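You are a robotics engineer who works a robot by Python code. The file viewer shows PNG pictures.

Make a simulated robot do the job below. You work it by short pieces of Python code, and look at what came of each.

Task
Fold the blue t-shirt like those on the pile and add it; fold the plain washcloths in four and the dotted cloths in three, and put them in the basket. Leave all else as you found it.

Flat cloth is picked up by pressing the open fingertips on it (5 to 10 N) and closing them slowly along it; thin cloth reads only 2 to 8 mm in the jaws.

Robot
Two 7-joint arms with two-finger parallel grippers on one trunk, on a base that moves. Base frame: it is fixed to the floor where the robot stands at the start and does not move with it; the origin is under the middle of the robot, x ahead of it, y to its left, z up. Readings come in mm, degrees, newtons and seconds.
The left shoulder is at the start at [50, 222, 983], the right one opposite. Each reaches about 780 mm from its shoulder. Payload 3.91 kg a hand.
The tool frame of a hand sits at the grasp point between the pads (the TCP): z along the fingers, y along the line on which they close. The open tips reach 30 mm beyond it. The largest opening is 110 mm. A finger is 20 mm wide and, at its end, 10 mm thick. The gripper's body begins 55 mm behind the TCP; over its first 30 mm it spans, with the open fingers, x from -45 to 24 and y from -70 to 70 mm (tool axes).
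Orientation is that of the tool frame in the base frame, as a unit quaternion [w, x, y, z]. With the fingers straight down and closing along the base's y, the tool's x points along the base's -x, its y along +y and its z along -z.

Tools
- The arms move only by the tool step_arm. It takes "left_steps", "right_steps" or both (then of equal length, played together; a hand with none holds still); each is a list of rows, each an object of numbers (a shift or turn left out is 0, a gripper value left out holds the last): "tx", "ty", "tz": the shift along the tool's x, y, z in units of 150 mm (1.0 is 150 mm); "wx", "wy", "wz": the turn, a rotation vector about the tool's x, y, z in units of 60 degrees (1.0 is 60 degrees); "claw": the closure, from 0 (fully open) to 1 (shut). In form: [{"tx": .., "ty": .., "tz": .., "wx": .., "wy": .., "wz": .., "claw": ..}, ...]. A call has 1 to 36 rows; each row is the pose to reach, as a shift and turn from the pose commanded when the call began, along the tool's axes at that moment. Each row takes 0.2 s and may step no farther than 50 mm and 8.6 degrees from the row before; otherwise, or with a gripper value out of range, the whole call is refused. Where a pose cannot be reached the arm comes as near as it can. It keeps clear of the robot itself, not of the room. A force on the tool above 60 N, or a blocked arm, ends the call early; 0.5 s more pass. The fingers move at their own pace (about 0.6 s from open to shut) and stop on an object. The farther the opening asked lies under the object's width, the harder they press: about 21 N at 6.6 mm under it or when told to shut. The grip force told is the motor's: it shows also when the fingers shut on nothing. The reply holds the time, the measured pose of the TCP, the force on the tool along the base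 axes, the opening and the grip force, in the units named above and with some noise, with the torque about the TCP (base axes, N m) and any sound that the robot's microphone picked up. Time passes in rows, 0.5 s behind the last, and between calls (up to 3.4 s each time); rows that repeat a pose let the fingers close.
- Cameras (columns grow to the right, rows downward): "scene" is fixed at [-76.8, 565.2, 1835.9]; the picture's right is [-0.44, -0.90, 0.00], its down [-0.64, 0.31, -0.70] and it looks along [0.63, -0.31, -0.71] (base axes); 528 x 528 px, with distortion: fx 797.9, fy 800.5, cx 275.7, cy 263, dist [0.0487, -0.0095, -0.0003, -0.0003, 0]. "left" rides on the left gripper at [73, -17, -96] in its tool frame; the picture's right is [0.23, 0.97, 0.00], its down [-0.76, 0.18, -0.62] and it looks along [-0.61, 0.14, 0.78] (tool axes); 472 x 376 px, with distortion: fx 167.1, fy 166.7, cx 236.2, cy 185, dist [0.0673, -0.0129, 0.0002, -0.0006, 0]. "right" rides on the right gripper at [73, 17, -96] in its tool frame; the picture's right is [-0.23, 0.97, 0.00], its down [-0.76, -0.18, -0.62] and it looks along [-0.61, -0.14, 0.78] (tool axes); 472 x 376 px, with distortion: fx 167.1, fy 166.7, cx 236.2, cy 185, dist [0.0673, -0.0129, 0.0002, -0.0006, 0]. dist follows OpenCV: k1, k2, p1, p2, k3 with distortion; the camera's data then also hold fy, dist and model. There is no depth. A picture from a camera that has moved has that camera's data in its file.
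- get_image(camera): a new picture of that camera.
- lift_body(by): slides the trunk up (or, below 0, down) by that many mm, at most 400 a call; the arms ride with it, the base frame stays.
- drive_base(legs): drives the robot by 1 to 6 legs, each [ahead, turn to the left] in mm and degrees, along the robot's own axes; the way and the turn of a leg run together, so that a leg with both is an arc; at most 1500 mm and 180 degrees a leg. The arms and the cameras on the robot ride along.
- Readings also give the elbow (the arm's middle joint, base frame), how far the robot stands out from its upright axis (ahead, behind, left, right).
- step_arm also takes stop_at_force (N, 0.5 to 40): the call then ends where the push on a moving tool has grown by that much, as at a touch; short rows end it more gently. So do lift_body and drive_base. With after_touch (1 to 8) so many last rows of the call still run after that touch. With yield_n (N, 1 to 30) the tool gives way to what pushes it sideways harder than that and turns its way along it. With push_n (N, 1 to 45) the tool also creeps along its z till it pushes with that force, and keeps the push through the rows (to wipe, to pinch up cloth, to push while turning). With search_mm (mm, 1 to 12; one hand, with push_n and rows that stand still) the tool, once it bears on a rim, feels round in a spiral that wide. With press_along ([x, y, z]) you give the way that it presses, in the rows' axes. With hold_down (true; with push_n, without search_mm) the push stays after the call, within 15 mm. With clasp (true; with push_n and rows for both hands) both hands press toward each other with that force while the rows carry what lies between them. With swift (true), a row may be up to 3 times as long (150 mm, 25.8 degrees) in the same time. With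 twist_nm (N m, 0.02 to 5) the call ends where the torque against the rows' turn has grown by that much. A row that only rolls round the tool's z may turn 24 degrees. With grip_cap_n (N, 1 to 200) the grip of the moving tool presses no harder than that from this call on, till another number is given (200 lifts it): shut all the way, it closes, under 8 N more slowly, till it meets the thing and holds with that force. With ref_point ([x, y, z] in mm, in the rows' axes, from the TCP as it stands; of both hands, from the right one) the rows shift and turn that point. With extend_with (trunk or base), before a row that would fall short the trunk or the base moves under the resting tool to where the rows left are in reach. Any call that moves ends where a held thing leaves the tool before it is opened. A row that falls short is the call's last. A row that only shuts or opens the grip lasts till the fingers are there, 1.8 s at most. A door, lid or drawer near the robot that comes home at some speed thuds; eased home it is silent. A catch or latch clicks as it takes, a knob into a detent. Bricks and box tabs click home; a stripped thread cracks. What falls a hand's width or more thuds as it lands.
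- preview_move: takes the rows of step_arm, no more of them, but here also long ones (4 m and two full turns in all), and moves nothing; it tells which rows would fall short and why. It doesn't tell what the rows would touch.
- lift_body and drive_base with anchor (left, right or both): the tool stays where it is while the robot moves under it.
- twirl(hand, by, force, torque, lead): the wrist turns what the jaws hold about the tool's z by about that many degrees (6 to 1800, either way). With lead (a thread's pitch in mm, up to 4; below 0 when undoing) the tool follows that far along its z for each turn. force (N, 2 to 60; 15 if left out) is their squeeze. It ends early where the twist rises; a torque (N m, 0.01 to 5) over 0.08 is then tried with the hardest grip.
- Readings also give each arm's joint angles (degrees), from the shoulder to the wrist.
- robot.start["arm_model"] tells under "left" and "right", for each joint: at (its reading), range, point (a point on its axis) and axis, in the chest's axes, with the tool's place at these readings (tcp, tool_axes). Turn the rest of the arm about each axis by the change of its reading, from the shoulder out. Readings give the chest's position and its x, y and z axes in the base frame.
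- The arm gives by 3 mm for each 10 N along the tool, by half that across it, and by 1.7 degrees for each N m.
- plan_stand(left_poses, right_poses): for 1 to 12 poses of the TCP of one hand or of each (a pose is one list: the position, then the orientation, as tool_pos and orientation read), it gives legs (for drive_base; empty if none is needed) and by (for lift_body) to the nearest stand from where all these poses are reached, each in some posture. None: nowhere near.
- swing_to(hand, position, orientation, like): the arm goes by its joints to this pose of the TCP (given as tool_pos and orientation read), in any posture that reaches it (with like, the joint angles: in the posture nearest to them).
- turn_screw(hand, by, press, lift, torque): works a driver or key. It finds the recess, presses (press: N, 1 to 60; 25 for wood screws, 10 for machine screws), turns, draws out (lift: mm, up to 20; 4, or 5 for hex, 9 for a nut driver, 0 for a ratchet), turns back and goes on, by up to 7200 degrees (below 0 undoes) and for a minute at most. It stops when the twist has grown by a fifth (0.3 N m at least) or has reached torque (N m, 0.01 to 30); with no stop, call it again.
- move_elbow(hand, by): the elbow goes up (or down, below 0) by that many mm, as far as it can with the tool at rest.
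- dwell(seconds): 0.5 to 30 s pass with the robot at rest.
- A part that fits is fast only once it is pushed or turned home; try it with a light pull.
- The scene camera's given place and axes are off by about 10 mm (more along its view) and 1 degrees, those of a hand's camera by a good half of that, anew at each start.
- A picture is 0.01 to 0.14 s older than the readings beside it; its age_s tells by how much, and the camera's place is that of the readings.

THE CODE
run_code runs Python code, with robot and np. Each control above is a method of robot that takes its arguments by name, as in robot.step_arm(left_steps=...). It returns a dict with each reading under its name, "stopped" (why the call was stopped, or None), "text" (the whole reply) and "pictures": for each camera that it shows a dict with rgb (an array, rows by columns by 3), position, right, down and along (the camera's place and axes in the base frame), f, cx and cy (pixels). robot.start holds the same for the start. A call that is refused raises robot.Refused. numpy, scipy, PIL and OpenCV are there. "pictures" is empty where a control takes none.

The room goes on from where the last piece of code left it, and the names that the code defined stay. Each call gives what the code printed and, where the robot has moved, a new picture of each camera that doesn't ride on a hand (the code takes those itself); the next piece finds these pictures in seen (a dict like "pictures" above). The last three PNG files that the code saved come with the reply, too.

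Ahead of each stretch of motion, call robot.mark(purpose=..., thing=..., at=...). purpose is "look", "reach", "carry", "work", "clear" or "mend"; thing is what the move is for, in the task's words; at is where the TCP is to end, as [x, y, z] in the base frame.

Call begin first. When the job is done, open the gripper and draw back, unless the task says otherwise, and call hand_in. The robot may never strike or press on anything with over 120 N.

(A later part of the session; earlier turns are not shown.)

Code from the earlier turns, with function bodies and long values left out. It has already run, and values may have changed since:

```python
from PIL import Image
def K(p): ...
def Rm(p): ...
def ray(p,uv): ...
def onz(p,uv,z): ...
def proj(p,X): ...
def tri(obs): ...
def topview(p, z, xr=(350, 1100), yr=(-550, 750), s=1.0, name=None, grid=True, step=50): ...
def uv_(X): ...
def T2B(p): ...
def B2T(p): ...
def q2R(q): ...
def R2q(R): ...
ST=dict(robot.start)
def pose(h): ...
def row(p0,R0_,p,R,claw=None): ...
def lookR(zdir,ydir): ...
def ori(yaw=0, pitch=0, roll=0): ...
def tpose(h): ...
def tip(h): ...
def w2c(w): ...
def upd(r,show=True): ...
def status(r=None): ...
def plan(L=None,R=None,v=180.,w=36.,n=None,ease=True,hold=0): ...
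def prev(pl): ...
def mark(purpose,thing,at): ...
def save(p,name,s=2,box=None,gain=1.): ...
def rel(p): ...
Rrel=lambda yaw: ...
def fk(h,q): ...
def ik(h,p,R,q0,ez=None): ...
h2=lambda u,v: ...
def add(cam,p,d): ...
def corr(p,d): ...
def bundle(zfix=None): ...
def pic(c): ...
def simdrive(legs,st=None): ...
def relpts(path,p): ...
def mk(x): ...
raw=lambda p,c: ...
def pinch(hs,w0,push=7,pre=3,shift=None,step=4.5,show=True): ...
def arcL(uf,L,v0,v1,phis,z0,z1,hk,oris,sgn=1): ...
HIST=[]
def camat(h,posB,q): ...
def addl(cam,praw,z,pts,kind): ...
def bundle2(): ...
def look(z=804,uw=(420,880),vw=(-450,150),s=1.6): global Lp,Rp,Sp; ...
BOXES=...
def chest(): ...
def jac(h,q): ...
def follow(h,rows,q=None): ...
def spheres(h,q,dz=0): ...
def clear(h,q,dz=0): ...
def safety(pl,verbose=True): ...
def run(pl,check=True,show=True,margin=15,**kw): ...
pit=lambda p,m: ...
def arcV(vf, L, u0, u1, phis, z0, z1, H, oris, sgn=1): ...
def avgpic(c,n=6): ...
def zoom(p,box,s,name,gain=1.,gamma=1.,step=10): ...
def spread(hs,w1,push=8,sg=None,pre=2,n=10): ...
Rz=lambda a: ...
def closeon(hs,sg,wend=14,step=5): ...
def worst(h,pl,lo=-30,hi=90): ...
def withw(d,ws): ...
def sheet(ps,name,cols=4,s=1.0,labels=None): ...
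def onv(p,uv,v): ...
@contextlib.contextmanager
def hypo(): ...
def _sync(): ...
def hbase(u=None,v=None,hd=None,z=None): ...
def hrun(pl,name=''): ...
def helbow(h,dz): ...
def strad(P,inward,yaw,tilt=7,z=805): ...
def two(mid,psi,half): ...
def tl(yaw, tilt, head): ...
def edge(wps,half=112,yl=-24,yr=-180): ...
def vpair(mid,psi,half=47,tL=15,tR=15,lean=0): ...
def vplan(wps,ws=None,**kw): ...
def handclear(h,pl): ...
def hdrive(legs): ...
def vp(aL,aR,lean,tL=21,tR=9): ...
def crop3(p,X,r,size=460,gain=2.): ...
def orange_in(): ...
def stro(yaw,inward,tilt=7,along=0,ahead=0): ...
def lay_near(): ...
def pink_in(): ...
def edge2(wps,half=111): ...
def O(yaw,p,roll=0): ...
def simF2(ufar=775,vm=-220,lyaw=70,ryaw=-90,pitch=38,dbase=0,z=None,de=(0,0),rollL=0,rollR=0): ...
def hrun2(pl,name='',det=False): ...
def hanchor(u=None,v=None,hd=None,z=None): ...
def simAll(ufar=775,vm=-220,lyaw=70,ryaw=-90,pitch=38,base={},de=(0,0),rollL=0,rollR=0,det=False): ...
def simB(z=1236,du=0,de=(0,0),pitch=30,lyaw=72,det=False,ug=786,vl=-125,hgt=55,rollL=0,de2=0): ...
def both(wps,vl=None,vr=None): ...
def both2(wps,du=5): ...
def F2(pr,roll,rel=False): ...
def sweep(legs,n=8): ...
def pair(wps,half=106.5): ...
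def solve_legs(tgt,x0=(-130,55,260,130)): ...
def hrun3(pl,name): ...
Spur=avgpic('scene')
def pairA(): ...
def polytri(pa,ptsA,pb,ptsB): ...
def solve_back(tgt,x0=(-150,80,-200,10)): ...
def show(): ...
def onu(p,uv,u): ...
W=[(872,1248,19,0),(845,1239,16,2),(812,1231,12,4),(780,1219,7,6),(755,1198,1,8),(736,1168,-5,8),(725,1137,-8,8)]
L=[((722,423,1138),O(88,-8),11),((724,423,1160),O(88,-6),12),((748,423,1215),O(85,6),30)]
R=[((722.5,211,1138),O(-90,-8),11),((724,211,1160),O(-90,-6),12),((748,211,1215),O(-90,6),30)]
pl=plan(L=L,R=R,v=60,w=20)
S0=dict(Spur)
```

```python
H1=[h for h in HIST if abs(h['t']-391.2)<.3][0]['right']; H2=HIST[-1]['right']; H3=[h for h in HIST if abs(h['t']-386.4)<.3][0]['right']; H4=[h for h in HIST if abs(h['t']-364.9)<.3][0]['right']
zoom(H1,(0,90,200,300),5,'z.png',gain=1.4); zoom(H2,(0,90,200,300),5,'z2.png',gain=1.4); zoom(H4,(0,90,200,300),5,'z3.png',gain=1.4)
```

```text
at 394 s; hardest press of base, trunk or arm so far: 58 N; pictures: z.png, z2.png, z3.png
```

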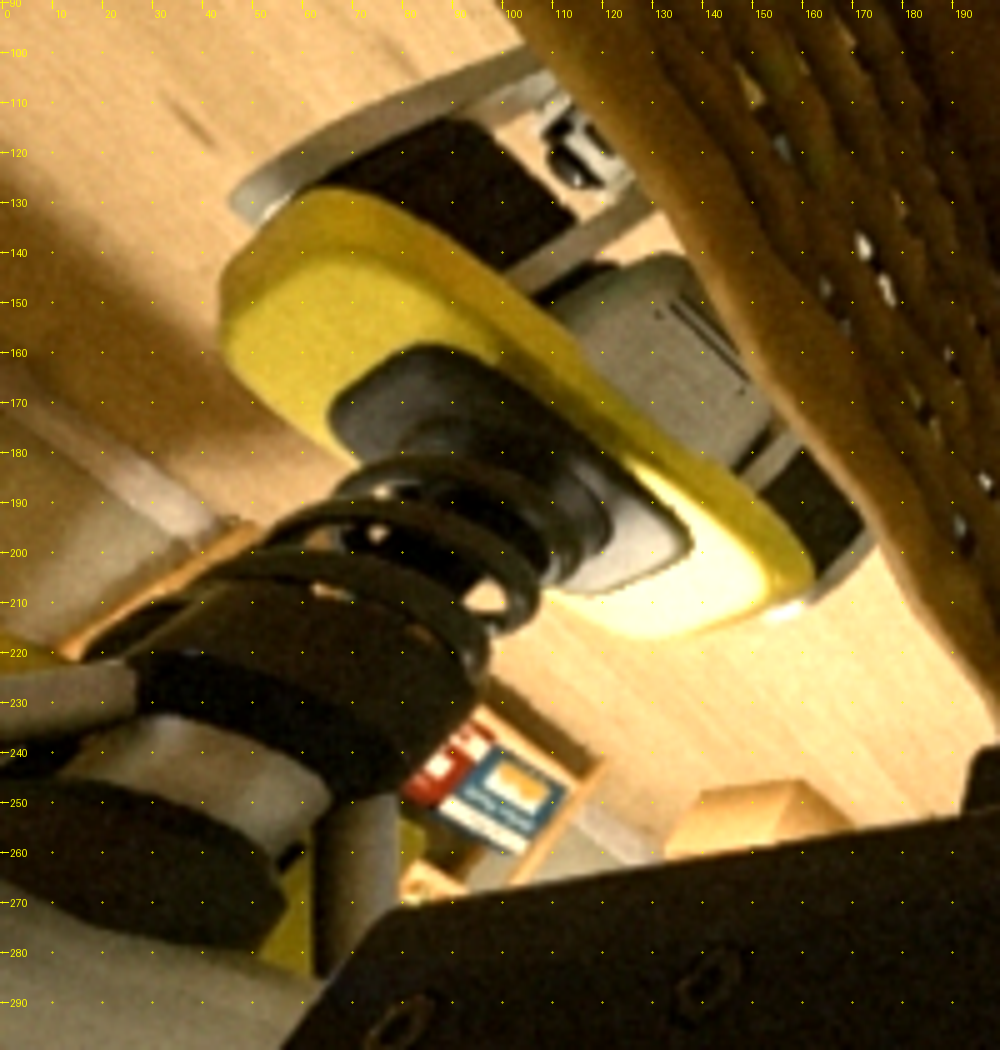

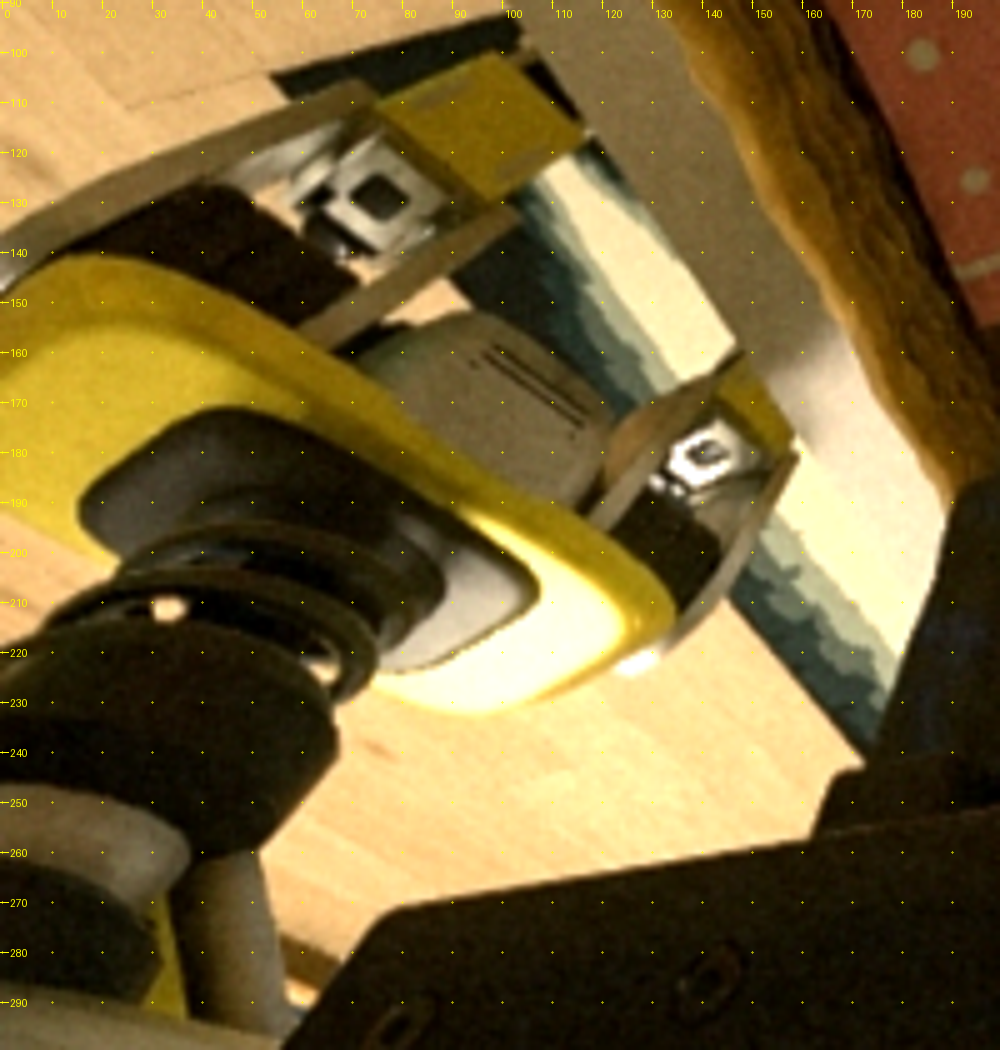

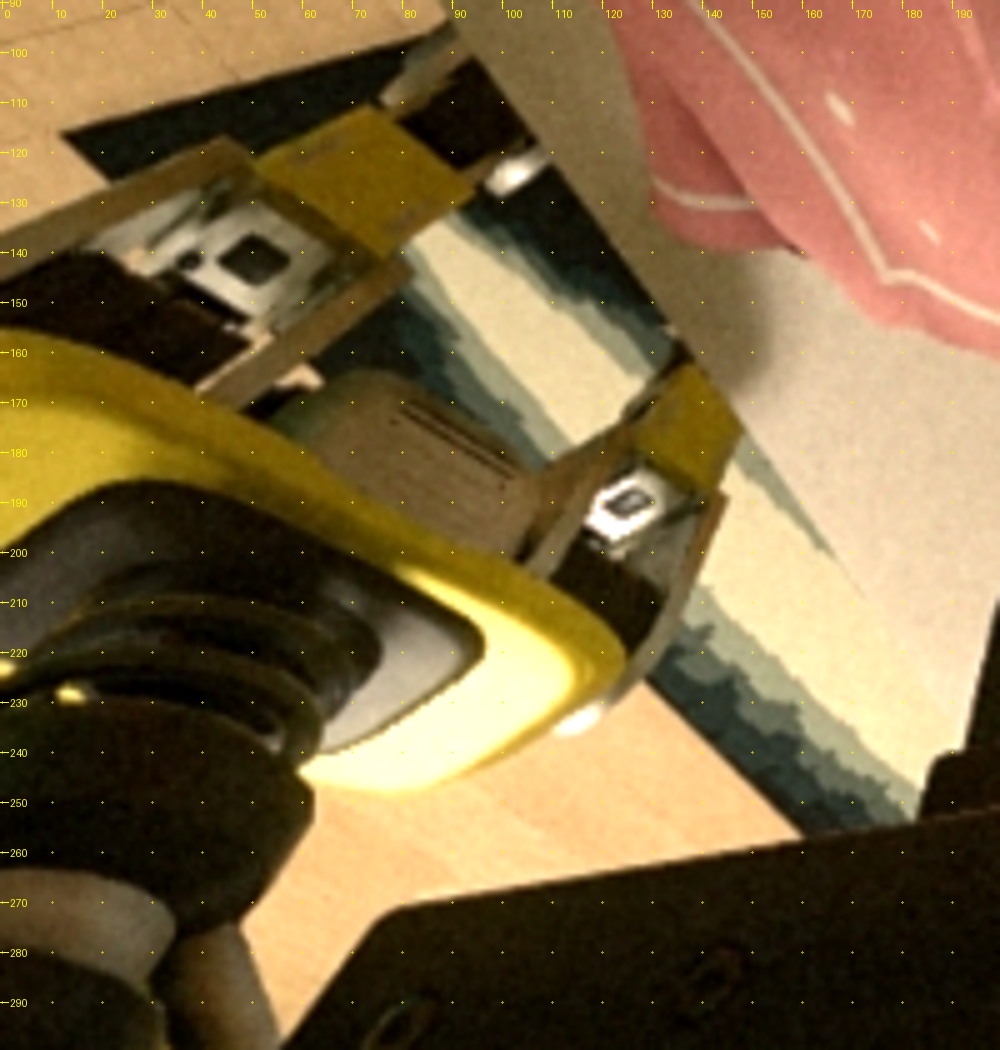

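```python
cp,cR=chest()
for nm,a,b in(('yellow FR',(162,206),(134.5,212)),('black FR',(138,198),(107,208)),('yellow FL',(66,127),(17,140.5)),('ring',(108,209),(75,222)),('slot',(134,149.5),(98.5,158.5))):
    X,e=tri([(H1,a),(H2,b)]); print(nm,X,e,'local',cR.inv().apply(X-cp).round())
for z in(800,830,860,890): print(z,onz(H2,(134.5,212),z).round(),onz(H1,(162,206),z).round())
status()
```

```text
yellow FR [408.  -18.8 942.5] [np.float64(0.8), np.float64(0.8)] local [  60. -127. -293.]
black FR [348.8  18.4 939.8] [np.float64(0.1), np.float64(0.1)] local [  14.  -74. -296.]
yellow FL [300.5 231.3 921.6] [np.float64(0.1), np.float64(0.1)] local [  30.  143. -314.]
ring [ 320.9   44.  1002.6] [np.float64(0.1), np.float64(0.1)] local [  -5.  -42. -233.]
slot [389.7 142.4 887. ] [np.float64(0.2), np.float64(0.2)] local [  90.   32. -349.]
800 [ 282. -127.  800.] [ 249. -158.  800.]
830 [ 308. -104.  830.] [ 282. -129.  830.]
860 [335. -81. 860.] [ 316. -100.  860.]
890 [361. -58. 890.] [350. -70. 890.]
left tip [ 747.1  424.  1214.6] z [ 0.11  0.   -0.99] y [-0.99  0.08 -0.11] F [0.9, 1.0, 1.3] w 28.4 g 0.1 elb [ 452.  514. 1392.] q [128.7, 33.0, -114.3, 76.9, 118.8, -90.5, 106.8]
right tip [ 748.2  210.2 1214.3] z [ 0.1   0.   -0.99] y [ 0.99 -0.    0.1 ] F [0.0, 1.5, 0.1] w 28.7 g 0.2 elb [ 675.  -72. 1395.] q [123.2, 10.3, -98.3, 77.5, -63.8, 94.5, -7.3]
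t 394.2 base [313.  86.] 17.4 chest [ 313.   85. 1236.]
at 394 s; hardest press of base, trunk or arm so far: 58 N; pictures: none, as the robot has not moved
```

```python
BOXES['pile']=([585,-528,800],[762,-380,862])
def hrun4(pl,name):
    out={}
    for k,rows in pl.items():
        h=k.split('_')[0]; qs=follow(h,rows); C=[clear(h,q) for q in qs]
        out[h]={b:v for b in BOXES for v in [int(min(c[0][b][0] for c in C))] if v<70}
    r=hrun2(pl); print(name,{h:v[:3] for h,v in r.items()},out,[clear(h,ST[h+'_joint angles'])[1].round() for h in r],[np.round(ST[h+'_joint angles']) for h in r])
def zt(t): return 801.5+10*np.sin(np.radians(t))
for dz,de in((-130,-60),(-160,-60),(-160,-120)):
  with hypo():
    hrun4(plan(L=[((660,385,1215),O(80,15)),((590,300,1130),O(70,15))],R=[((660,170,1215),tl(-100,18,10)),((620,70,1130),tl(-120,22,25))]),'back')
    hbase(z=1236+dz); 
    hrun4(plan(R=[((650,90,900),tl(-135,30,35))]),'down')
    helbow('right',de)
    hrun4(plan(R=[((760,200,865),tl(-140,40,40)),((900,305,850),tl(-140,42,40)),((920,324,zt(42)),None)]),'reach')
    hrun4(plan(R=[((870,170,zt(40)),tl(-148,40,32)),((800,-20,zt(28)),tl(-165,28,15)),((712,-265,zt(8)),tl(-190,8,-10))]),'drag')
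    print()
```

```text
back {'left': (0, 8, 4), 'right': (7, 2, 4)} {'left': {'basketfront': 66, 'bed': 0}, 'right': {'basketfront': 51}} [array([ 391.,  545., 1397.]), array([ 640., -220., 1414.])] [array([ 138.,   44., -113.,  135.,  108.,  -71.,  137.]), array([ 137.,   37., -104.,  142.,  -74.,   74.,   57.])]
down {'right': (18, 2, 4)} {'right': {'shelf': -10, 'basketfront': 3}} [array([ 689., -182., 1227.])] [array([ 120.,   32., -120.,  142., -110.,   64.,   86.])]
reach {'right': (0, 3, 4)} {'right': {'shelf': -34, 'basketfront': 4, 'wall': 63, 'table': 53}} [array([ 708.,  -25., 1067.])] [array([  84.,    3., -109.,   59., -121.,   39.,   55.])]
drag {'right': (0, 13, 4)} {'right': {'shelf': -27, 'basketfront': 10, 'wall': 66, 'table': 54, 'pile': 60}} [array([ 444., -410., 1084.])] [array([ 100.,  108., -117.,  125., -108.,   73.,   48.])]

back {'left': (0, 8, 4), 'right': (7, 2, 4)} {'left': {'basketfront': 66, 'bed': 0}, 'right': {'basketfront': 51}} [array([ 391.,  545., 1397.]), array([ 640., -220., 1414.])] [array([ 138.,   44., -113.,  135.,  108.,  -71.,  137.]), array([ 137.,   37., -104.,  142.,  -74.,   74.,   57.])]
down {'right': (17, 2, 4)} {'right': {'shelf': -7, 'basketfront': 13}} [array([ 674., -195., 1219.])] [array([ 126.,   34., -117.,  142., -101.,   64.,   82.])]
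reach {'right': (0, 3, 4)} {'right': {'shelf': -21, 'basketfront': 14, 'wall': 63, 'table': 53}} [array([ 712.,  -30., 1055.])] [array([  87.,    4., -108.,   62., -118.,   41.,   54.])]
drag {'right': (0, 11, 4)} {'right': {'shelf': -14, 'basketfront': 23, 'wall': 66, 'table': 54, 'pile': 60}} [array([ 436., -409., 1045.])] [array([ 106.,  110., -114.,  126., -105.,   80.,   46.])]

back {'left': (0, 8, 4), 'right': (7, 2, 4)} {'left': {'basketfront': 66, 'bed': 0}, 'right': {'basketfront': 51}} [array([ 391.,  545., 1397.]), array([ 640., -220., 1414.])] [array([ 138.,   44., -113.,  135.,  108.,  -71.,  137.]), array([ 137.,   37., -104.,  142.,  -74.,   74.,   57.])]
down {'right': (17, 2, 4)} {'right': {'shelf': -7, 'basketfront': 13}} [array([ 674., -195., 1219.])] [array([ 126.,   34., -117.,  142., -101.,   64.,   82.])]
reach {'right': (0, 3, 4)} {'right': {'shelf': -2, 'basketfront': 29, 'wall': 63, 'table': 53}} [array([ 709.,  -38., 1021.])] [array([  80.,    6.,  -94.,   62., -127.,   48.,   48.])]
drag {'right': (0, 11, 4)} {'right': {'shelf': 21, 'basketfront': 56, 'wall': 66, 'table': 54, 'pile': 60}} [array([ 444., -410., 1083.])] [array([  82.,  107.,  -96.,  126., -102.,   72.,   48.])]
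at 394 s; hardest press of base, trunk or arm so far: 58 N; pictures: none, as the robot has not moved
```

```python
for dz,de,yaw0 in((-60,-150,-150),(-60,-150,30),(-100,-120,30)):
  with hypo():
    hrun4(plan(L=[((720,370,1230),tl(85,15,10)),((660,245,1240),tl(75,22,17))],R=[((745,140,1230),tl(-85,15,10)),((720,10,1240),tl(-85,22,17))]),'back')
    legs=solve_back(np.array((238,-165,0))); print(legs); sweep(legs); show()
    hbase(z=1236+dz)
    hrun4(plan(L=[((590,-40,1030),tl(50 if yaw0>0 else 20,25,10)),((610,60,900),tl(30 if yaw0>0 else -40,35,20))]),'down')
    helbow('left',de)
    hrun4(plan(L=[((760,200,875),tl(yaw0 if yaw0>0 else -100,42,28)),((900,310,850),tl(yaw0,42,30)),((920,324,zt(42)),None)]),'reach')
    hrun4(plan(L=[((870,170,zt(40)),tl(yaw0-12,40,18)),((800,-20,zt(30)),tl(yaw0-30,30,0)),((712,-265,zt(10)),tl(yaw0-60,10,-30))]),'drag')
    print()
```

```text
back {'left': (0, 25, 1), 'right': (0, 20, 6)} {'left': {'bed': 40}, 'right': {}} [array([ 425.,  463., 1459.]), array([ 620., -293., 1373.])] [array([ 144.,   25., -105.,  111.,  117.,  -79.,  138.]), array([137.,  54., -96., 123., -70.,  94.,  -9.])]
[[-213.0, 79.3], [-109.9, 0.0], [34.9, -96.2]]
  path [(np.float64(313.0), np.float64(85.0), np.float64(17.0)), (np.float64(250.0), np.float64(47.0), np.float64(45.0)), (np.float64(209.0), np.float64(-26.0), np.float64(76.0)), (np.float64(206.0), np.float64(-90.0), np.float64(96.0)), (np.float64(211.0), np.float64(-133.0), np.float64(96.0)), (np.float64(215.0), np.float64(-172.0), np.float64(96.0)), (np.float64(218.0), np.float64(-179.0), np.float64(72.0)), (np.float64(225.0), np.float64(-169.0), np.float64(39.0)), (np.float64(238.0), np.float64(-165.0), np.float64(0.0))] end [ 238. -165.    0.]
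   {'shelf': (94, 'left', 'tip'), 'basketfront': (26, 'right', 'tip'), 'bed': (91, 'left', 'elbow'), 'bfront': (34, 'right', 'tip'), 'bright': (35, 'right', 'tip')}
     [array([ 144.,   25., -105.,  111.,  117.,  -79.,  138.]), array([137.,  54., -96., 123., -70.,  94.,  -9.])] [ 616. -113. 1240.] [ 605. -355. 1240.]
down {'left': (4, 1, 4)} {'left': {}} [array([ 507.,  239., 1264.])] [array([ 116.,   40., -145.,  142.,   40.,  -73.,   74.])]
reach {'left': (0, 2, 4)} {'left': {'shelf': -3, 'basketfront': 18, 'table': 53}} [array([ 536.,  201., 1094.])] [array([  73.,   32., -112.,   28.,   77.,  -28., -131.])]
drag {'left': (0, 15, 2)} {'left': {'shelf': 4, 'basketfront': 24, 'table': 54}} [array([5.77e+02, 1.00e+00, 1.13e+03])] [array([  83.,   -7., -113.,   64.,   85.,  -60., -135.])]

back {'left': (0, 25, 1), 'right': (0, 20, 6)} {'left': {'bed': 40}, 'right': {}} [array([ 425.,  463., 1459.]), array([ 620., -293., 1373.])] [array([ 144.,   25., -105.,  111.,  117.,  -79.,  138.]), array([137.,  54., -96., 123., -70.,  94.,  -9.])]
[[-213.0, 79.3], [-109.9, 0.0], [34.9, -96.2]]
  path [(np.float64(313.0), np.float64(85.0), np.float64(17.0)), (np.float64(250.0), np.float64(47.0), np.float64(45.0)), (np.float64(209.0), np.float64(-26.0), np.float64(76.0)), (np.float64(206.0), np.float64(-90.0), np.float64(96.0)), (np.float64(211.0), np.float64(-133.0), np.float64(96.0)), (np.float64(215.0), np.float64(-172.0), np.float64(96.0)), (np.float64(218.0), np.float64(-179.0), np.float64(72.0)), (np.float64(225.0), np.float64(-169.0), np.float64(39.0)), (np.float64(238.0), np.float64(-165.0), np.float64(0.0))] end [ 238. -165.    0.]
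   {'shelf': (94, 'left', 'tip'), 'basketfront': (26, 'right', 'tip'), 'bed': (91, 'left', 'elbow'), 'bfront': (34, 'right', 'tip'), 'bright': (35, 'right', 'tip')}
     [array([ 144.,   25., -105.,  111.,  117.,  -79.,  138.]), array([137.,  54., -96., 123., -70.,  94.,  -9.])] [ 616. -113. 1240.] [ 605. -355. 1240.]
down {'left': (4, 1, 4)} {'left': {'shelf': 63}} [array([ 508.,  238., 1265.])] [array([ 116.,   40., -145.,  142.,   40.,  -73.,  144.])]
reach {'left': (0, 3, 4)} {'left': {'shelf': 8, 'basketfront': 31, 'table': 35}} [array([ 529.,  204., 1081.])] [array([ 69.,  33., -93.,  28.,  63., -32.,  46.])]
drag {'left': (0, 17, 2)} {'left': {'shelf': 24, 'basketfront': 44, 'table': 35, 'pile': 66}} [array([ 570.,   12., 1092.])] [array([ 74.,  -5., -99.,  64.,  72., -69.,  43.])]

back {'left': (0, 25, 1), 'right': (0, 20, 6)} {'left': {'bed': 40}, 'right': {}} [array([ 425.,  463., 1459.]), array([ 620., -293., 1373.])] [array([ 144.,   25., -105.,  111.,  117.,  -79.,  138.]), array([137.,  54., -96., 123., -70.,  94.,  -9.])]
[[-213.0, 79.3], [-109.9, 0.0], [34.9, -96.2]]
  path [(np.float64(313.0), np.float64(85.0), np.float64(17.0)), (np.float64(250.0), np.float64(47.0), np.float64(45.0)), (np.float64(209.0), np.float64(-26.0), np.float64(76.0)), (np.float64(206.0), np.float64(-90.0), np.float64(96.0)), (np.float64(211.0), np.float64(-133.0), np.float64(96.0)), (np.float64(215.0), np.float64(-172.0), np.float64(96.0)), (np.float64(218.0), np.float64(-179.0), np.float64(72.0)), (np.float64(225.0), np.float64(-169.0), np.float64(39.0)), (np.float64(238.0), np.float64(-165.0), np.float64(0.0))] end [ 238. -165.    0.]
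   {'shelf': (94, 'left', 'tip'), 'basketfront': (26, 'right', 'tip'), 'bed': (91, 'left', 'elbow'), 'bfront': (34, 'right', 'tip'), 'bright': (35, 'right', 'tip')}
     [array([ 144.,   25., -105.,  111.,  117.,  -79.,  138.]), array([137.,  54., -96., 123., -70.,  94.,  -9.])] [ 616. -113. 1240.] [ 605. -355. 1240.]
down {'left': (10, 2, 4)} {'left': {'shelf': 59}} [array([ 491.,  233., 1265.])] [array([ 126.,   38., -144.,  142.,   54.,  -69.,  138.])]
reach {'left': (0, 3, 4)} {'left': {'shelf': 5, 'basketfront': 28, 'table': 35}} [array([ 528.,  227., 1084.])] [array([  79.,   38., -112.,   39.,   71.,  -33.,   54.])]
drag {'left': (0, 17, 2)} {'left': {'shelf': 11, 'basketfront': 29, 'table': 35, 'pile': 66}} [array([ 581.,   12., 1107.])] [array([  85.,   -5., -108.,   68.,   85.,  -65.,   46.])]
at 394 s; hardest press of base, trunk or arm so far: 58 N; pictures: none, as the robot has not moved
```

```python
for dz,de in((-70,-260),(-70,-330),(-110,-330)):
  with hypo():
    hrun2(plan(L=[((720,370,1230),tl(85,15,10)),((680,245,1240),tl(70,22,17))],R=[((745,140,1230),tl(-85,15,10)),((720,10,1240),tl(-85,22,17))]))
    hdrive(solve_back(np.array((238,-165,0))))
    hbase(z=1236+dz)
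    hrun4(plan(L=[((680,-110,1040),tl(42,25,5)),((700,-80,930),tl(30,32,10))]),'down')
    for i in range(6): helbow('left',de/6)
    show(); print(clear('left',ST['left_joint angles'])[1].round())
    hrun4(plan(L=[((770,100,900),tl(30,38,25)),((860,250,880),tl(30,42,30)),((905,312,845),tl(30,42,30)),((920,324,zt(42)),None)]),'reach')
    hrun4(plan(L=[((870,170,zt(40)),tl(18,40,18)),((800,-20,zt(30)),tl(0,30,0)),((712,-265,zt(10)),tl(-30,10,-30))]),'drag')
    print()
```

```text
down {'left': (0, 15, 3)} {'left': {'shelf': 37}} [array([ 547.,  120., 1300.])] [array([ 120.,   15., -132.,  117.,   68.,  -59.,  138.])]
     [array([  62.,   26.,  -70.,  117.,   37., -106.,  103.]), array([137.,  54., -96., 123., -70.,  94.,  -9.])] [698. -83. 932.] [ 605. -355. 1170.]
[ 534.  171. 1043.]
reach {'left': (0, 9, 6)} {'left': {'shelf': -17, 'basketfront': 5, 'table': 35}} [array([ 519.,  210., 1056.])] [array([ 63.,  34., -69.,  32.,  46., -38.,  42.])]
drag {'left': (0, 18, 2)} {'left': {'shelf': 52, 'table': 35, 'pile': 66}} [array([ 555.,   14., 1040.])] [array([ 64.,  -5., -82.,  65.,  56., -80.,  39.])]

down {'left': (0, 15, 3)} {'left': {'shelf': 37}} [array([ 547.,  120., 1300.])] [array([ 120.,   15., -132.,  117.,   68.,  -59.,  138.])]
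     [array([  44.,   18.,  -52.,  117.,   20., -115.,   87.]), array([137.,  54., -96., 123., -70.,  94.,  -9.])] [695. -76. 923.] [ 605. -355. 1170.]
[496. 134. 967.]
reach {'left': (0, 0, 6)} {'left': {'shelf': -17, 'basketfront': 4, 'table': 35}} [array([ 516.,  198., 1035.])] [array([ 57.,  31., -44.,  32.,  30., -42.,  34.])]
drag {'left': (0, 15, 2)} {'left': {'shelf': 52, 'table': 35, 'pile': 66}} [array([528.,  -0., 999.])] [array([ 54.,  -8., -65.,  65.,  40., -88.,  31.])]

down {'left': (0, 19, 3)} {'left': {'shelf': 36}} [array([ 533.,  134., 1278.])] [array([ 124.,   18., -128.,  118.,   74.,  -61.,  132.])]
     [array([  53.,   20.,  -54.,  119.,   28., -115.,   90.]), array([137.,  54., -96., 123., -70.,  94.,  -9.])] [703. -83. 929.] [ 605. -355. 1130.]
[522. 144. 964.]
reach {'left': (0, 0, 6)} {'left': {'shelf': -17, 'basketfront': 5, 'table': 35}} [array([ 508.,  220., 1008.])] [array([ 59.,  36., -48.,  41.,  33., -49.,  37.])]
drag {'left': (0, 16, 2)} {'left': {'shelf': 52, 'table': 35, 'pile': 66}} [array([544.,   7., 982.])] [array([ 59.,  -6., -67.,  69.,  46., -92.,  34.])]
at 394 s; hardest press of base, trunk or arm so far: 58 N; pictures: none, as the robot has not moved
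```

```python
mark('reach','purple dotted cloth',(920,324,808))
pl=plan(L=[((725,370,1232),tl(85,15,10),12),((690,245,1240),tl(68,22,17),8)],R=[((745,140,1232),tl(-85,15,10),40),((722,5,1240),tl(-85,22,17),44)],v=170)
ok=prev(pl)
if ok:
    run(pl,margin=18,show=False)
    legs=solve_back(np.array((238,-165,0))); print(legs)
    with hypo(): sweep(legs)
```

```text
rows 8 | every row is in reach
  left end elbow [ 443.  456. 1452.] q [ 141.   22. -106.  105.  115.  -80.  128.] ['bed:elbow 42 (row 2)']
  right end elbow [ 618. -297. 1370.] q [137.  55. -96. 123. -70.  95. -10.] []
[[-213.0, 79.3], [-109.8, 0.0], [34.7, -96.2]]
  path [(np.float64(314.0), np.float64(85.0), np.float64(17.0)), (np.float64(250.0), np.float64(47.0), np.float64(45.0)), (np.float64(209.0), np.float64(-26.0), np.float64(76.0)), (np.float64(207.0), np.float64(-90.0), np.float64(96.0)), (np.float64(211.0), np.float64(-133.0), np.float64(96.0)), (np.float64(216.0), np.float64(-172.0), np.float64(96.0)), (np.float64(218.0), np.float64(-179.0), np.float64(72.0)), (np.float64(225.0), np.float64(-169.0), np.float64(39.0)), (np.float64(238.0), np.float64(-165.0), np.float64(0.0))] end [ 238. -165.    0.]
   {'shelf': (93, 'left', 'tip'), 'basketfront': (24, 'left', 'tip'), 'bed': (96, 'left', 'elbow'), 'bfront': (33, 'left', 'tip'), 'bright': (35, 'right', 'tip')}
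at 396 s; hardest press of base, trunk or arm so far: 58 N; pictures: scene
```

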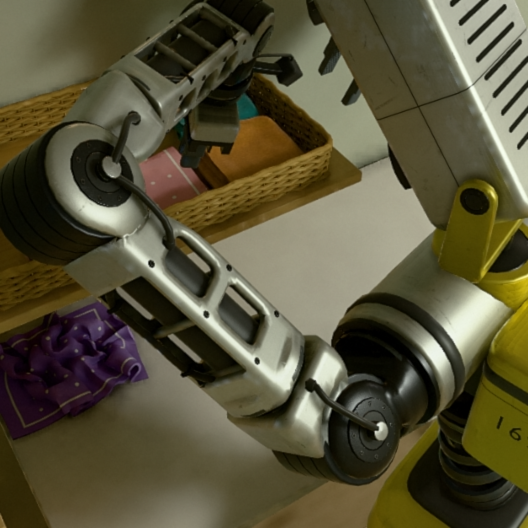

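```python
upd(robot.drive_base(legs=[[-213,79],[-108,0],[35,-96]]))
Sa=avgpic('scene',10); zoom(Sa,(0,120,240,300),5,'z.png',gain=1.4); look(0)
```

```text
left tip [ 650.7 -101.4 1239.4] z [ 0.38  0.02 -0.93] y [-0.75  0.59 -0.29] F [0.5, 0.0, 1.2] w 8.7 g 0.0 elb [ 463.  164. 1453.] q [141.1, 22.2, -105.8, 105.3, 115.1, -79.6, 128.0]
right tip [ 623.6 -340.9 1239.7] z [ 0.38  0.01 -0.93] y [ 0.91 -0.16  0.37] F [0.5, 0.8, 0.3] w 43.6 g 0.0 elb [ 451. -608. 1370.] q [136.0, 54.7, -95.1, 123.1, -70.7, 94.9, -9.4]
t 405.3 base [ 248. -165.] 2.9 chest [ 247. -165. 1236.]
{'hardest press of base, trunk or arm so far': '58 N'}
at 405 s; hardest press of base, trunk or arm so far: 58 N; pictures: scene, z.png, hands.png
```

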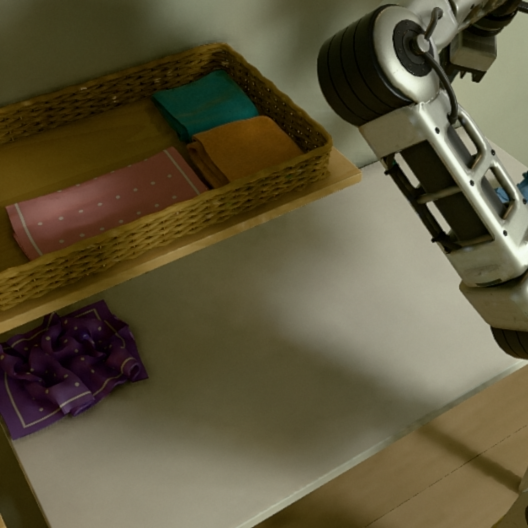

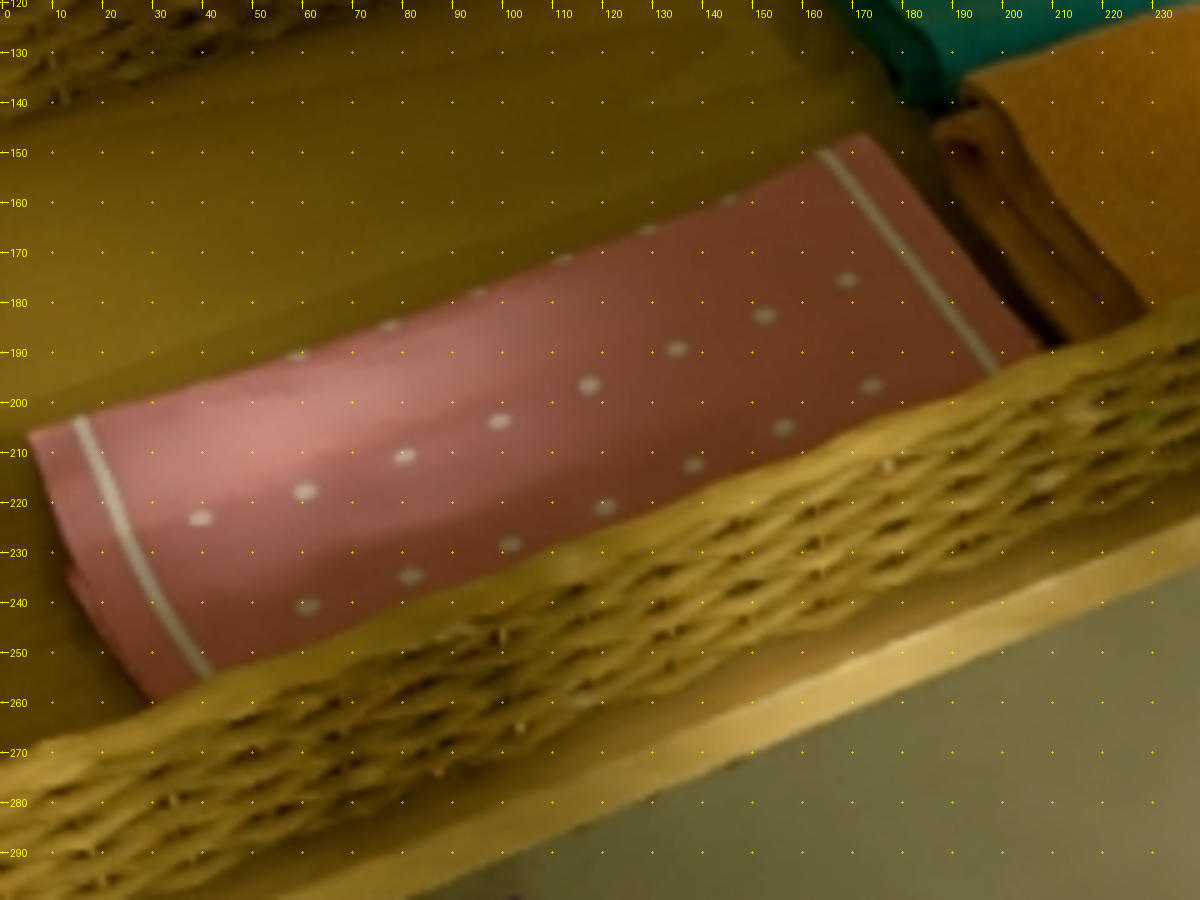

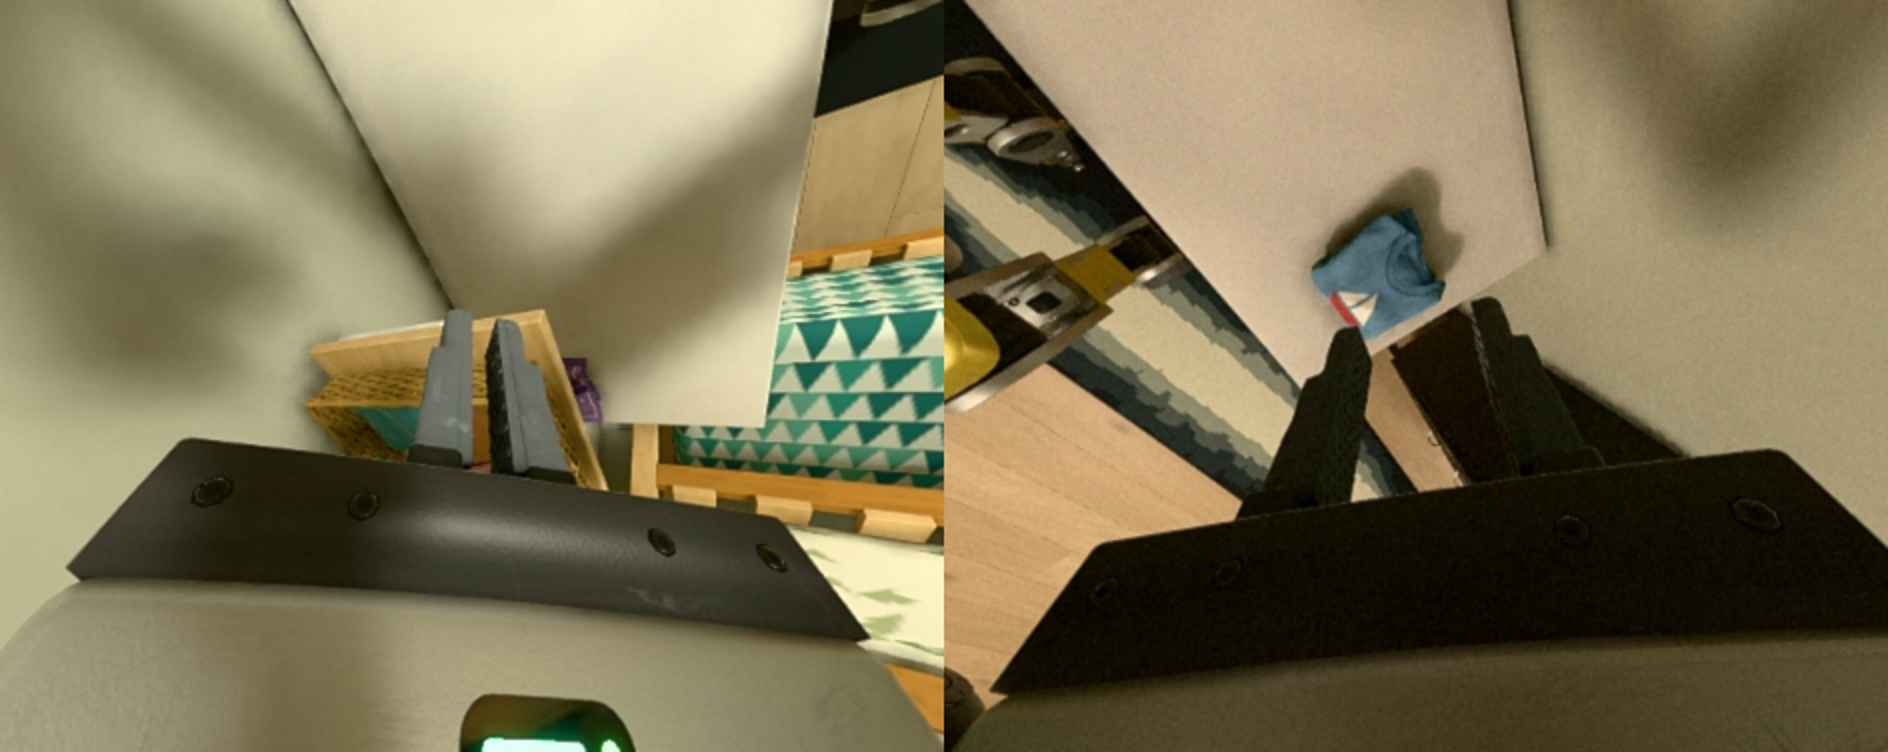

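```python
from scipy import ndimage as ndi
def dots(p,thr=12):
    g=p['rgb'][...,1].astype(float); d=ndi.gaussian_filter(g,1.0)-ndi.median_filter(g,21)
    lab,n=ndi.label(d>thr); out=[]
    for i in range(1,n+1):
        ys,xs=np.nonzero(lab==i)
        if 6<=len(ys)<=260 and np.ptp(ys)<24 and np.ptp(xs)<24: w=d[ys,xs]; out.append((np.average(xs,weights=w),np.average(ys,weights=w)))
    return out
def stereo(pa,pb,z0,box,tol=9,thr=12):
    A=dots(pa,thr);B=dots(pb,thr);res=[]
    for a in A:
        Xa=onz(pa,a,z0)
        if not(box[0]<Xa[0]<box[1] and box[2]<Xa[1]<box[3]): continue
        c=[(np.linalg.norm(onz(pb,b,z0)-Xa),b) for b in B]; d,b=min(c)
        if d<tol: X,e=tri([(pa,a),(pb,b)]); res.append((*X,e[0]))
    return np.array(sorted(res,key=lambda r:(round(r[0]/20),r[1])))
HA=[h for h in HIST if abs(h['t']-391.2)<.3][0]; HB=[h for h in HIST if abs(h['t']-394.2)<.3][0]
for c in('left','right'): print(stereo(HA[c],HB[c],1137,(730,860,200,430),thr=8).round(1))
```

```text
[[7.5180e+02 3.4530e+02 1.1224e+03 0.0000e+00]
 [7.5380e+02 3.7210e+02 1.1244e+03 1.0000e-01]
 [7.5680e+02 3.9750e+02 1.1305e+03 1.0000e-01]
 [7.9650e+02 3.5530e+02 1.1279e+03 1.0000e-01]
 [7.9800e+02 3.8210e+02 1.1275e+03 1.0000e-01]
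 [8.0110e+02 4.0920e+02 1.1275e+03 0.0000e+00]
 [8.4000e+02 3.6620e+02 1.1355e+03 1.0000e-01]
 [8.4150e+02 3.9260e+02 1.1362e+03 1.0000e-01]]
[[7.5300e+02 2.3950e+02 1.1352e+03 4.0000e-01]
 [7.5270e+02 2.6550e+02 1.1379e+03 5.0000e-01]
 [7.5100e+02 2.9220e+02 1.1109e+03 4.0000e-01]
 [7.9450e+02 2.2500e+02 1.1348e+03 2.0000e-01]
 [7.9450e+02 2.4960e+02 1.1344e+03 1.0000e-01]
 [7.9410e+02 2.7480e+02 1.1362e+03 3.0000e-01]
 [8.3710e+02 2.3850e+02 1.1387e+03 2.0000e-01]
 [8.3850e+02 2.6250e+02 1.1357e+03 3.0000e-01]
 [8.7330e+02 2.0690e+02 1.1209e+03 8.0000e-01]]
at 405 s; hardest press of base, trunk or arm so far: 58 N; pictures: none, as the robot has not moved
```

```python
for de in(-260,-300):
  with hypo():
    hbase(z=1236-70)
    hrun4(plan(L=[((685,-115,1040),tl(42,25,5)),((705,-100,905),tl(30,34,12))]),'down')
    for i in range(6): helbow('left',de/6)
    show(); print(clear('left',ST['left_joint angles'])[1].round())
    hrun4(plan(L=[((745,-10,850),tl(30,40,22)),((810,140,842),tl(30,43,28)),((875,265,842),tl(30,43,30))]),'reach')
    hrun4(plan(L=[((912,318,830),tl(30,42,30)),((920,324,zt(42)),None)]),'reach2')
    hrun4(plan(L=[((870,170,zt(40)),tl(18,40,18)),((800,-20,zt(30)),tl(0,30,0)),((712,-265,zt(10)),tl(-30,10,-30))]),'drag')
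    print()
```

```text
down {'left': (0, 14, 3)} {'left': {'shelf': 44}} [array([ 558.,   81., 1287.])] [array([ 117.,    4., -133.,  112.,   66.,  -59.,  143.])]
     [array([  60.,   19.,  -75.,  112.,   30., -105.,  105.]), array([136.,  55., -95., 123., -71.,  95.,  -9.])] [703. -99. 904.] [ 624. -341. 1170.]
[ 533.  151. 1027.]
reach {'left': (0, 11, 6)} {'left': {'shelf': 39, 'basketfront': 61, 'table': 66}} [array([ 476.,  269., 1072.])] [array([ 64.,  46., -78.,  69.,  35., -54.,  68.])]
reach2 {'left': (0, 28, 4)} {'left': {'shelf': 34, 'basketfront': 57, 'table': 35}} [array([ 521.,  211., 1061.])] [array([ 66.,  31., -76.,  31.,  50., -37.,  43.])]
drag {'left': (0, 15, 2)} {'left': {'shelf': 48, 'table': 35, 'pile': 66}} [array([ 558.,   14., 1052.])] [array([ 67.,  -8., -87.,  64.,  60., -77.,  40.])]

down {'left': (0, 14, 3)} {'left': {'shelf': 44}} [array([ 558.,   81., 1287.])] [array([ 117.,    4., -133.,  112.,   66.,  -59.,  143.])]
     [array([  51.,   16.,  -65.,  112.,   21., -109.,   95.]), array([136.,  55., -95., 123., -71.,  95.,  -9.])] [707. -97. 908.] [ 624. -341. 1170.]
[514. 136. 989.]
reach {'left': (0, 7, 6)} {'left': {'shelf': 44, 'basketfront': 66, 'table': 66}} [array([ 469.,  262., 1045.])] [array([ 56.,  44., -63.,  69.,  30., -57.,  62.])]
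reach2 {'left': (0, 28, 4)} {'left': {'shelf': 44, 'basketfront': 66, 'table': 35}} [array([ 518.,  206., 1049.])] [array([ 62.,  30., -62.,  31.,  41., -40.,  40.])]
drag {'left': (0, 14, 2)} {'left': {'shelf': 52, 'table': 35, 'pile': 66}} [array([ 545.,   10., 1027.])] [array([ 61.,  -8., -78.,  64.,  51., -83.,  36.])]
at 405 s; hardest press of base, trunk or arm so far: 58 N; pictures: none, as the robot has not moved
```

```python
upd(robot.lift_body(by=-70),False)
pl=plan(L=[((680,-118,1040),tl(42,25,5)),((700,-108,905),tl(30,34,12))],v=170)
if prev(pl):
    print(worst('left',pl,hi=60))
    run(pl,margin=18,show=False)
    ez=B2T(ST['left_elbow'])[2]; print(ez)
    upd(robot.move_elbow(hand='left',by=float(995-ez)))
```

```text
rows 9 | every row is in reach
[109, 96, 76, 58, 48, 48, 61, 75, 75]
  left end elbow [ 557.   73. 1289.] q [ 117.    3. -132.  112.   67.  -59.  144.] ['shelf:hand 51 (row 6)']
1268.0
left tip [ 700.1 -107.1  904.3] z [ 0.55  0.12 -0.83] y [-0.45  0.88 -0.17] F [0.2, -0.5, -0.2] w 8.7 g 0.1 elb [ 523.  137. 1002.] q [54.2, 16.1, -69.9, 112.0, 23.9, -107.8, 99.8]
right tip [ 623.3 -340.9 1170.1] z [ 0.38  0.01 -0.93] y [ 0.91 -0.16  0.37] F [0.7, 1.7, 0.4] w 43.6 g 0.1 elb [ 451. -608. 1301.] q [136.0, 54.7, -95.2, 123.2, -70.8, 94.8, -9.4]
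t 411.0 base [ 248. -165.] 2.9 chest [ 247. -165. 1167.]
{'hardest press of base, trunk or arm so far': '58 N'}
at 411 s; hardest press of base, trunk or arm so far: 58 N; pictures: scene
```

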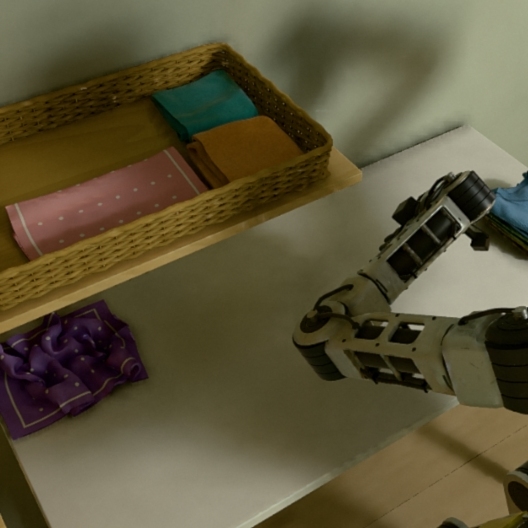

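```python
pl=plan(L=[((742,-15,852),tl(30,40,22)),((810,140,848),tl(30,43,28)),((878,268,850),tl(30,43,30))],v=160)
if prev(pl):
    print(worst('left',pl,hi=50))
    run(pl,margin=18)
    La=avgpic('left'); Image.fromarray((np.clip(La['rgb']/255.*1.3,0,1)**.85*255).astype(np.uint8)).resize((1416,1128),Image.BICUBIC).save('z.png')
    L0=dict(La); L0['rgb']=(np.clip(La['rgb']/255.*1.5,0,1)**.8*255).astype(np.uint8); topview(L0,803,(700,1000),(240,560),3,'z2.png')
```

```text
rows 15 | every row is in reach
[69, 69, 65, 60, 50, 40, 35, 38, 38, 39, 39, 28, 25, 20, 15]
  left end elbow [ 474.  265. 1060.] q [ 60.  45. -69.  69.  33. -56.  63.] ['shelf:fore 38 (row 15)', 'basketfront:fore 59 (row 15)']
left tip [879.3 267.3 850.1] z [ 0.59  0.33 -0.73] y [-0.49  0.87 -0.  ] F [0.4, -1.5, -0.5] w 8.7 g 0.0 elb [ 473.  265. 1056.] q [58.9, 44.5, -66.8, 68.7, 32.8, -56.7, 61.4]
right tip [ 623.4 -340.9 1170. ] z [ 0.38  0.01 -0.93] y [ 0.91 -0.16  0.37] F [0.6, 1.6, 0.6] w 43.6 g 0.1 elb [ 451. -608. 1300.] q [136.1, 54.6, -95.1, 123.0, -70.7, 95.0, -9.5]
t 414.3 base [ 248. -165.] 2.9 chest [ 247. -165. 1165.]
{"left joints allow a turn about the tool's z of": [270.0, -250.0], 'hardest press of base, trunk or arm so far': '58 N'}
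at 414 s; hardest press of base, trunk or arm so far: 58 N; pictures: scene, z.png, z2.png
```

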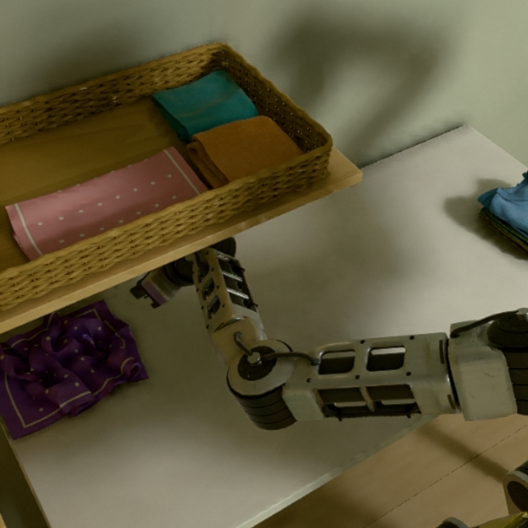

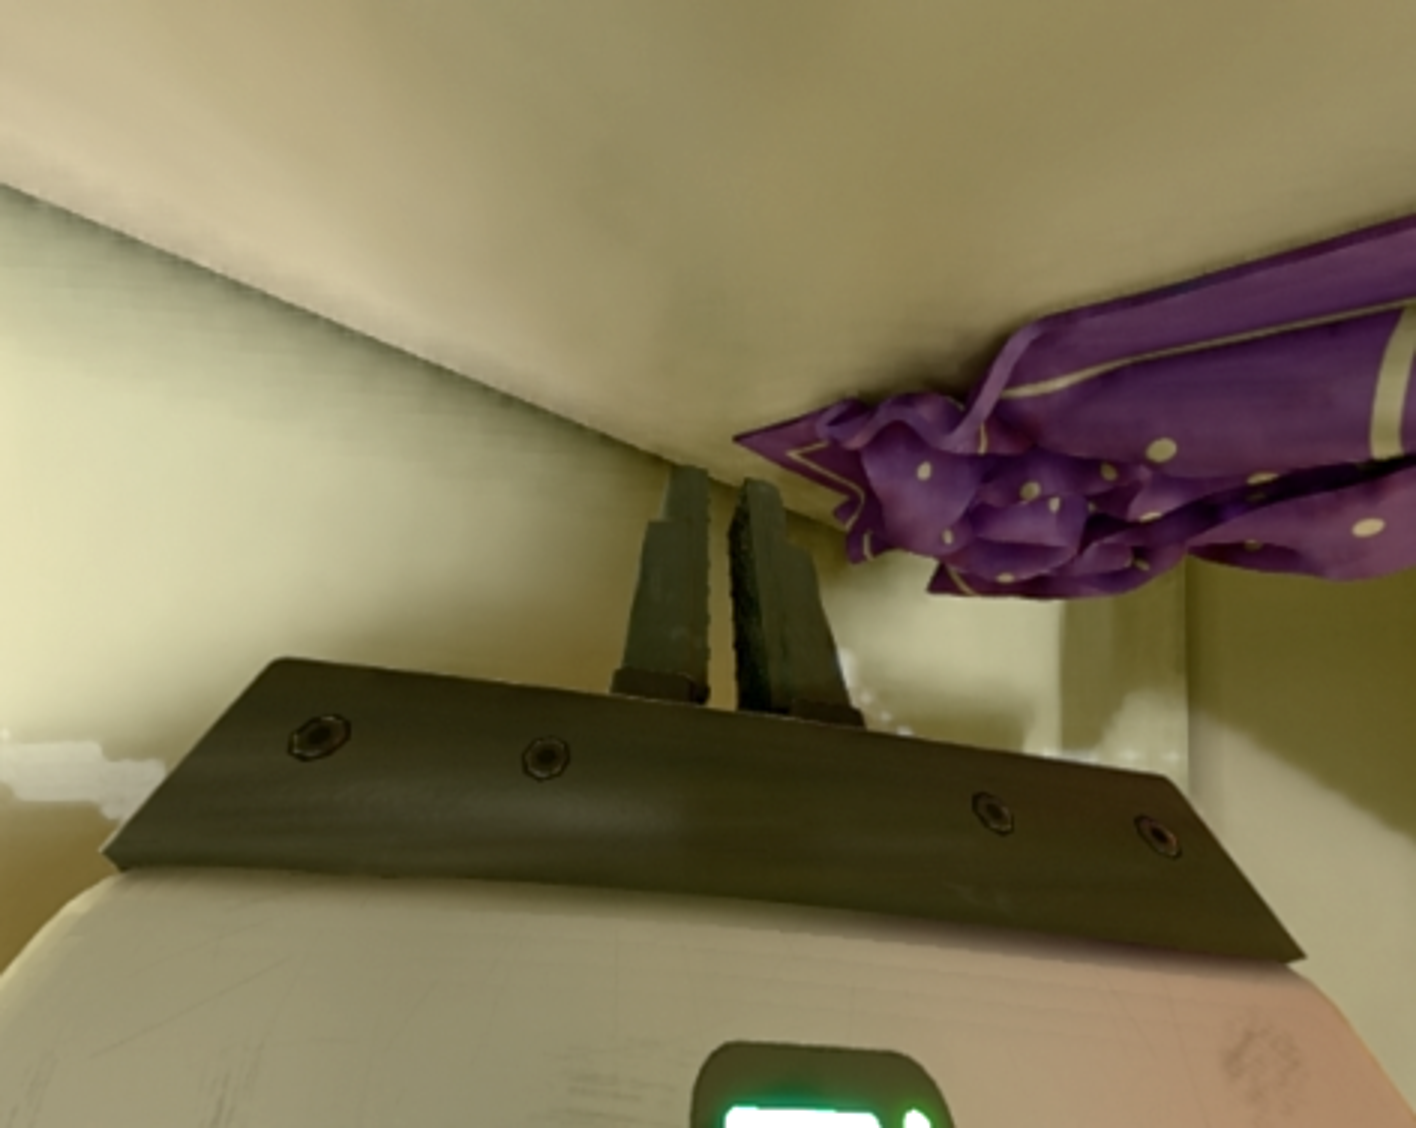

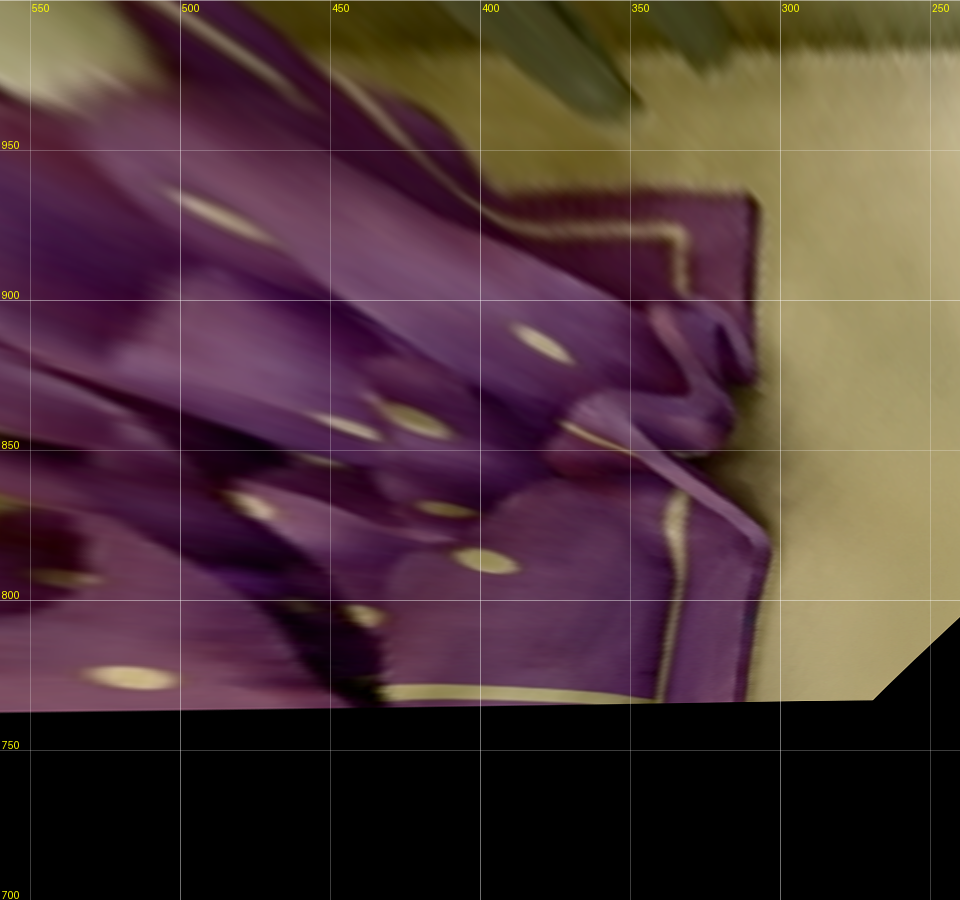

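```python
status()
```

```text
left tip [879.3 267.3 850.1] z [ 0.59  0.33 -0.73] y [-0.49  0.87 -0.  ] F [0.4, -1.5, -0.5] w 8.7 g 0.0 elb [ 473.  265. 1056.] q [58.9, 44.5, -66.8, 68.7, 32.8, -56.7, 61.4]
right tip [ 623.4 -340.9 1170. ] z [ 0.38  0.01 -0.93] y [ 0.91 -0.16  0.37] F [0.6, 1.6, 0.6] w 43.6 g 0.1 elb [ 451. -608. 1300.] q [136.1, 54.6, -95.1, 123.0, -70.7, 95.0, -9.5]
t 414.3 base [ 248. -165.] 2.9 chest [ 247. -165. 1165.]
at 414 s; hardest press of base, trunk or arm so far: 58 N; pictures: none, as the robot has not moved
```

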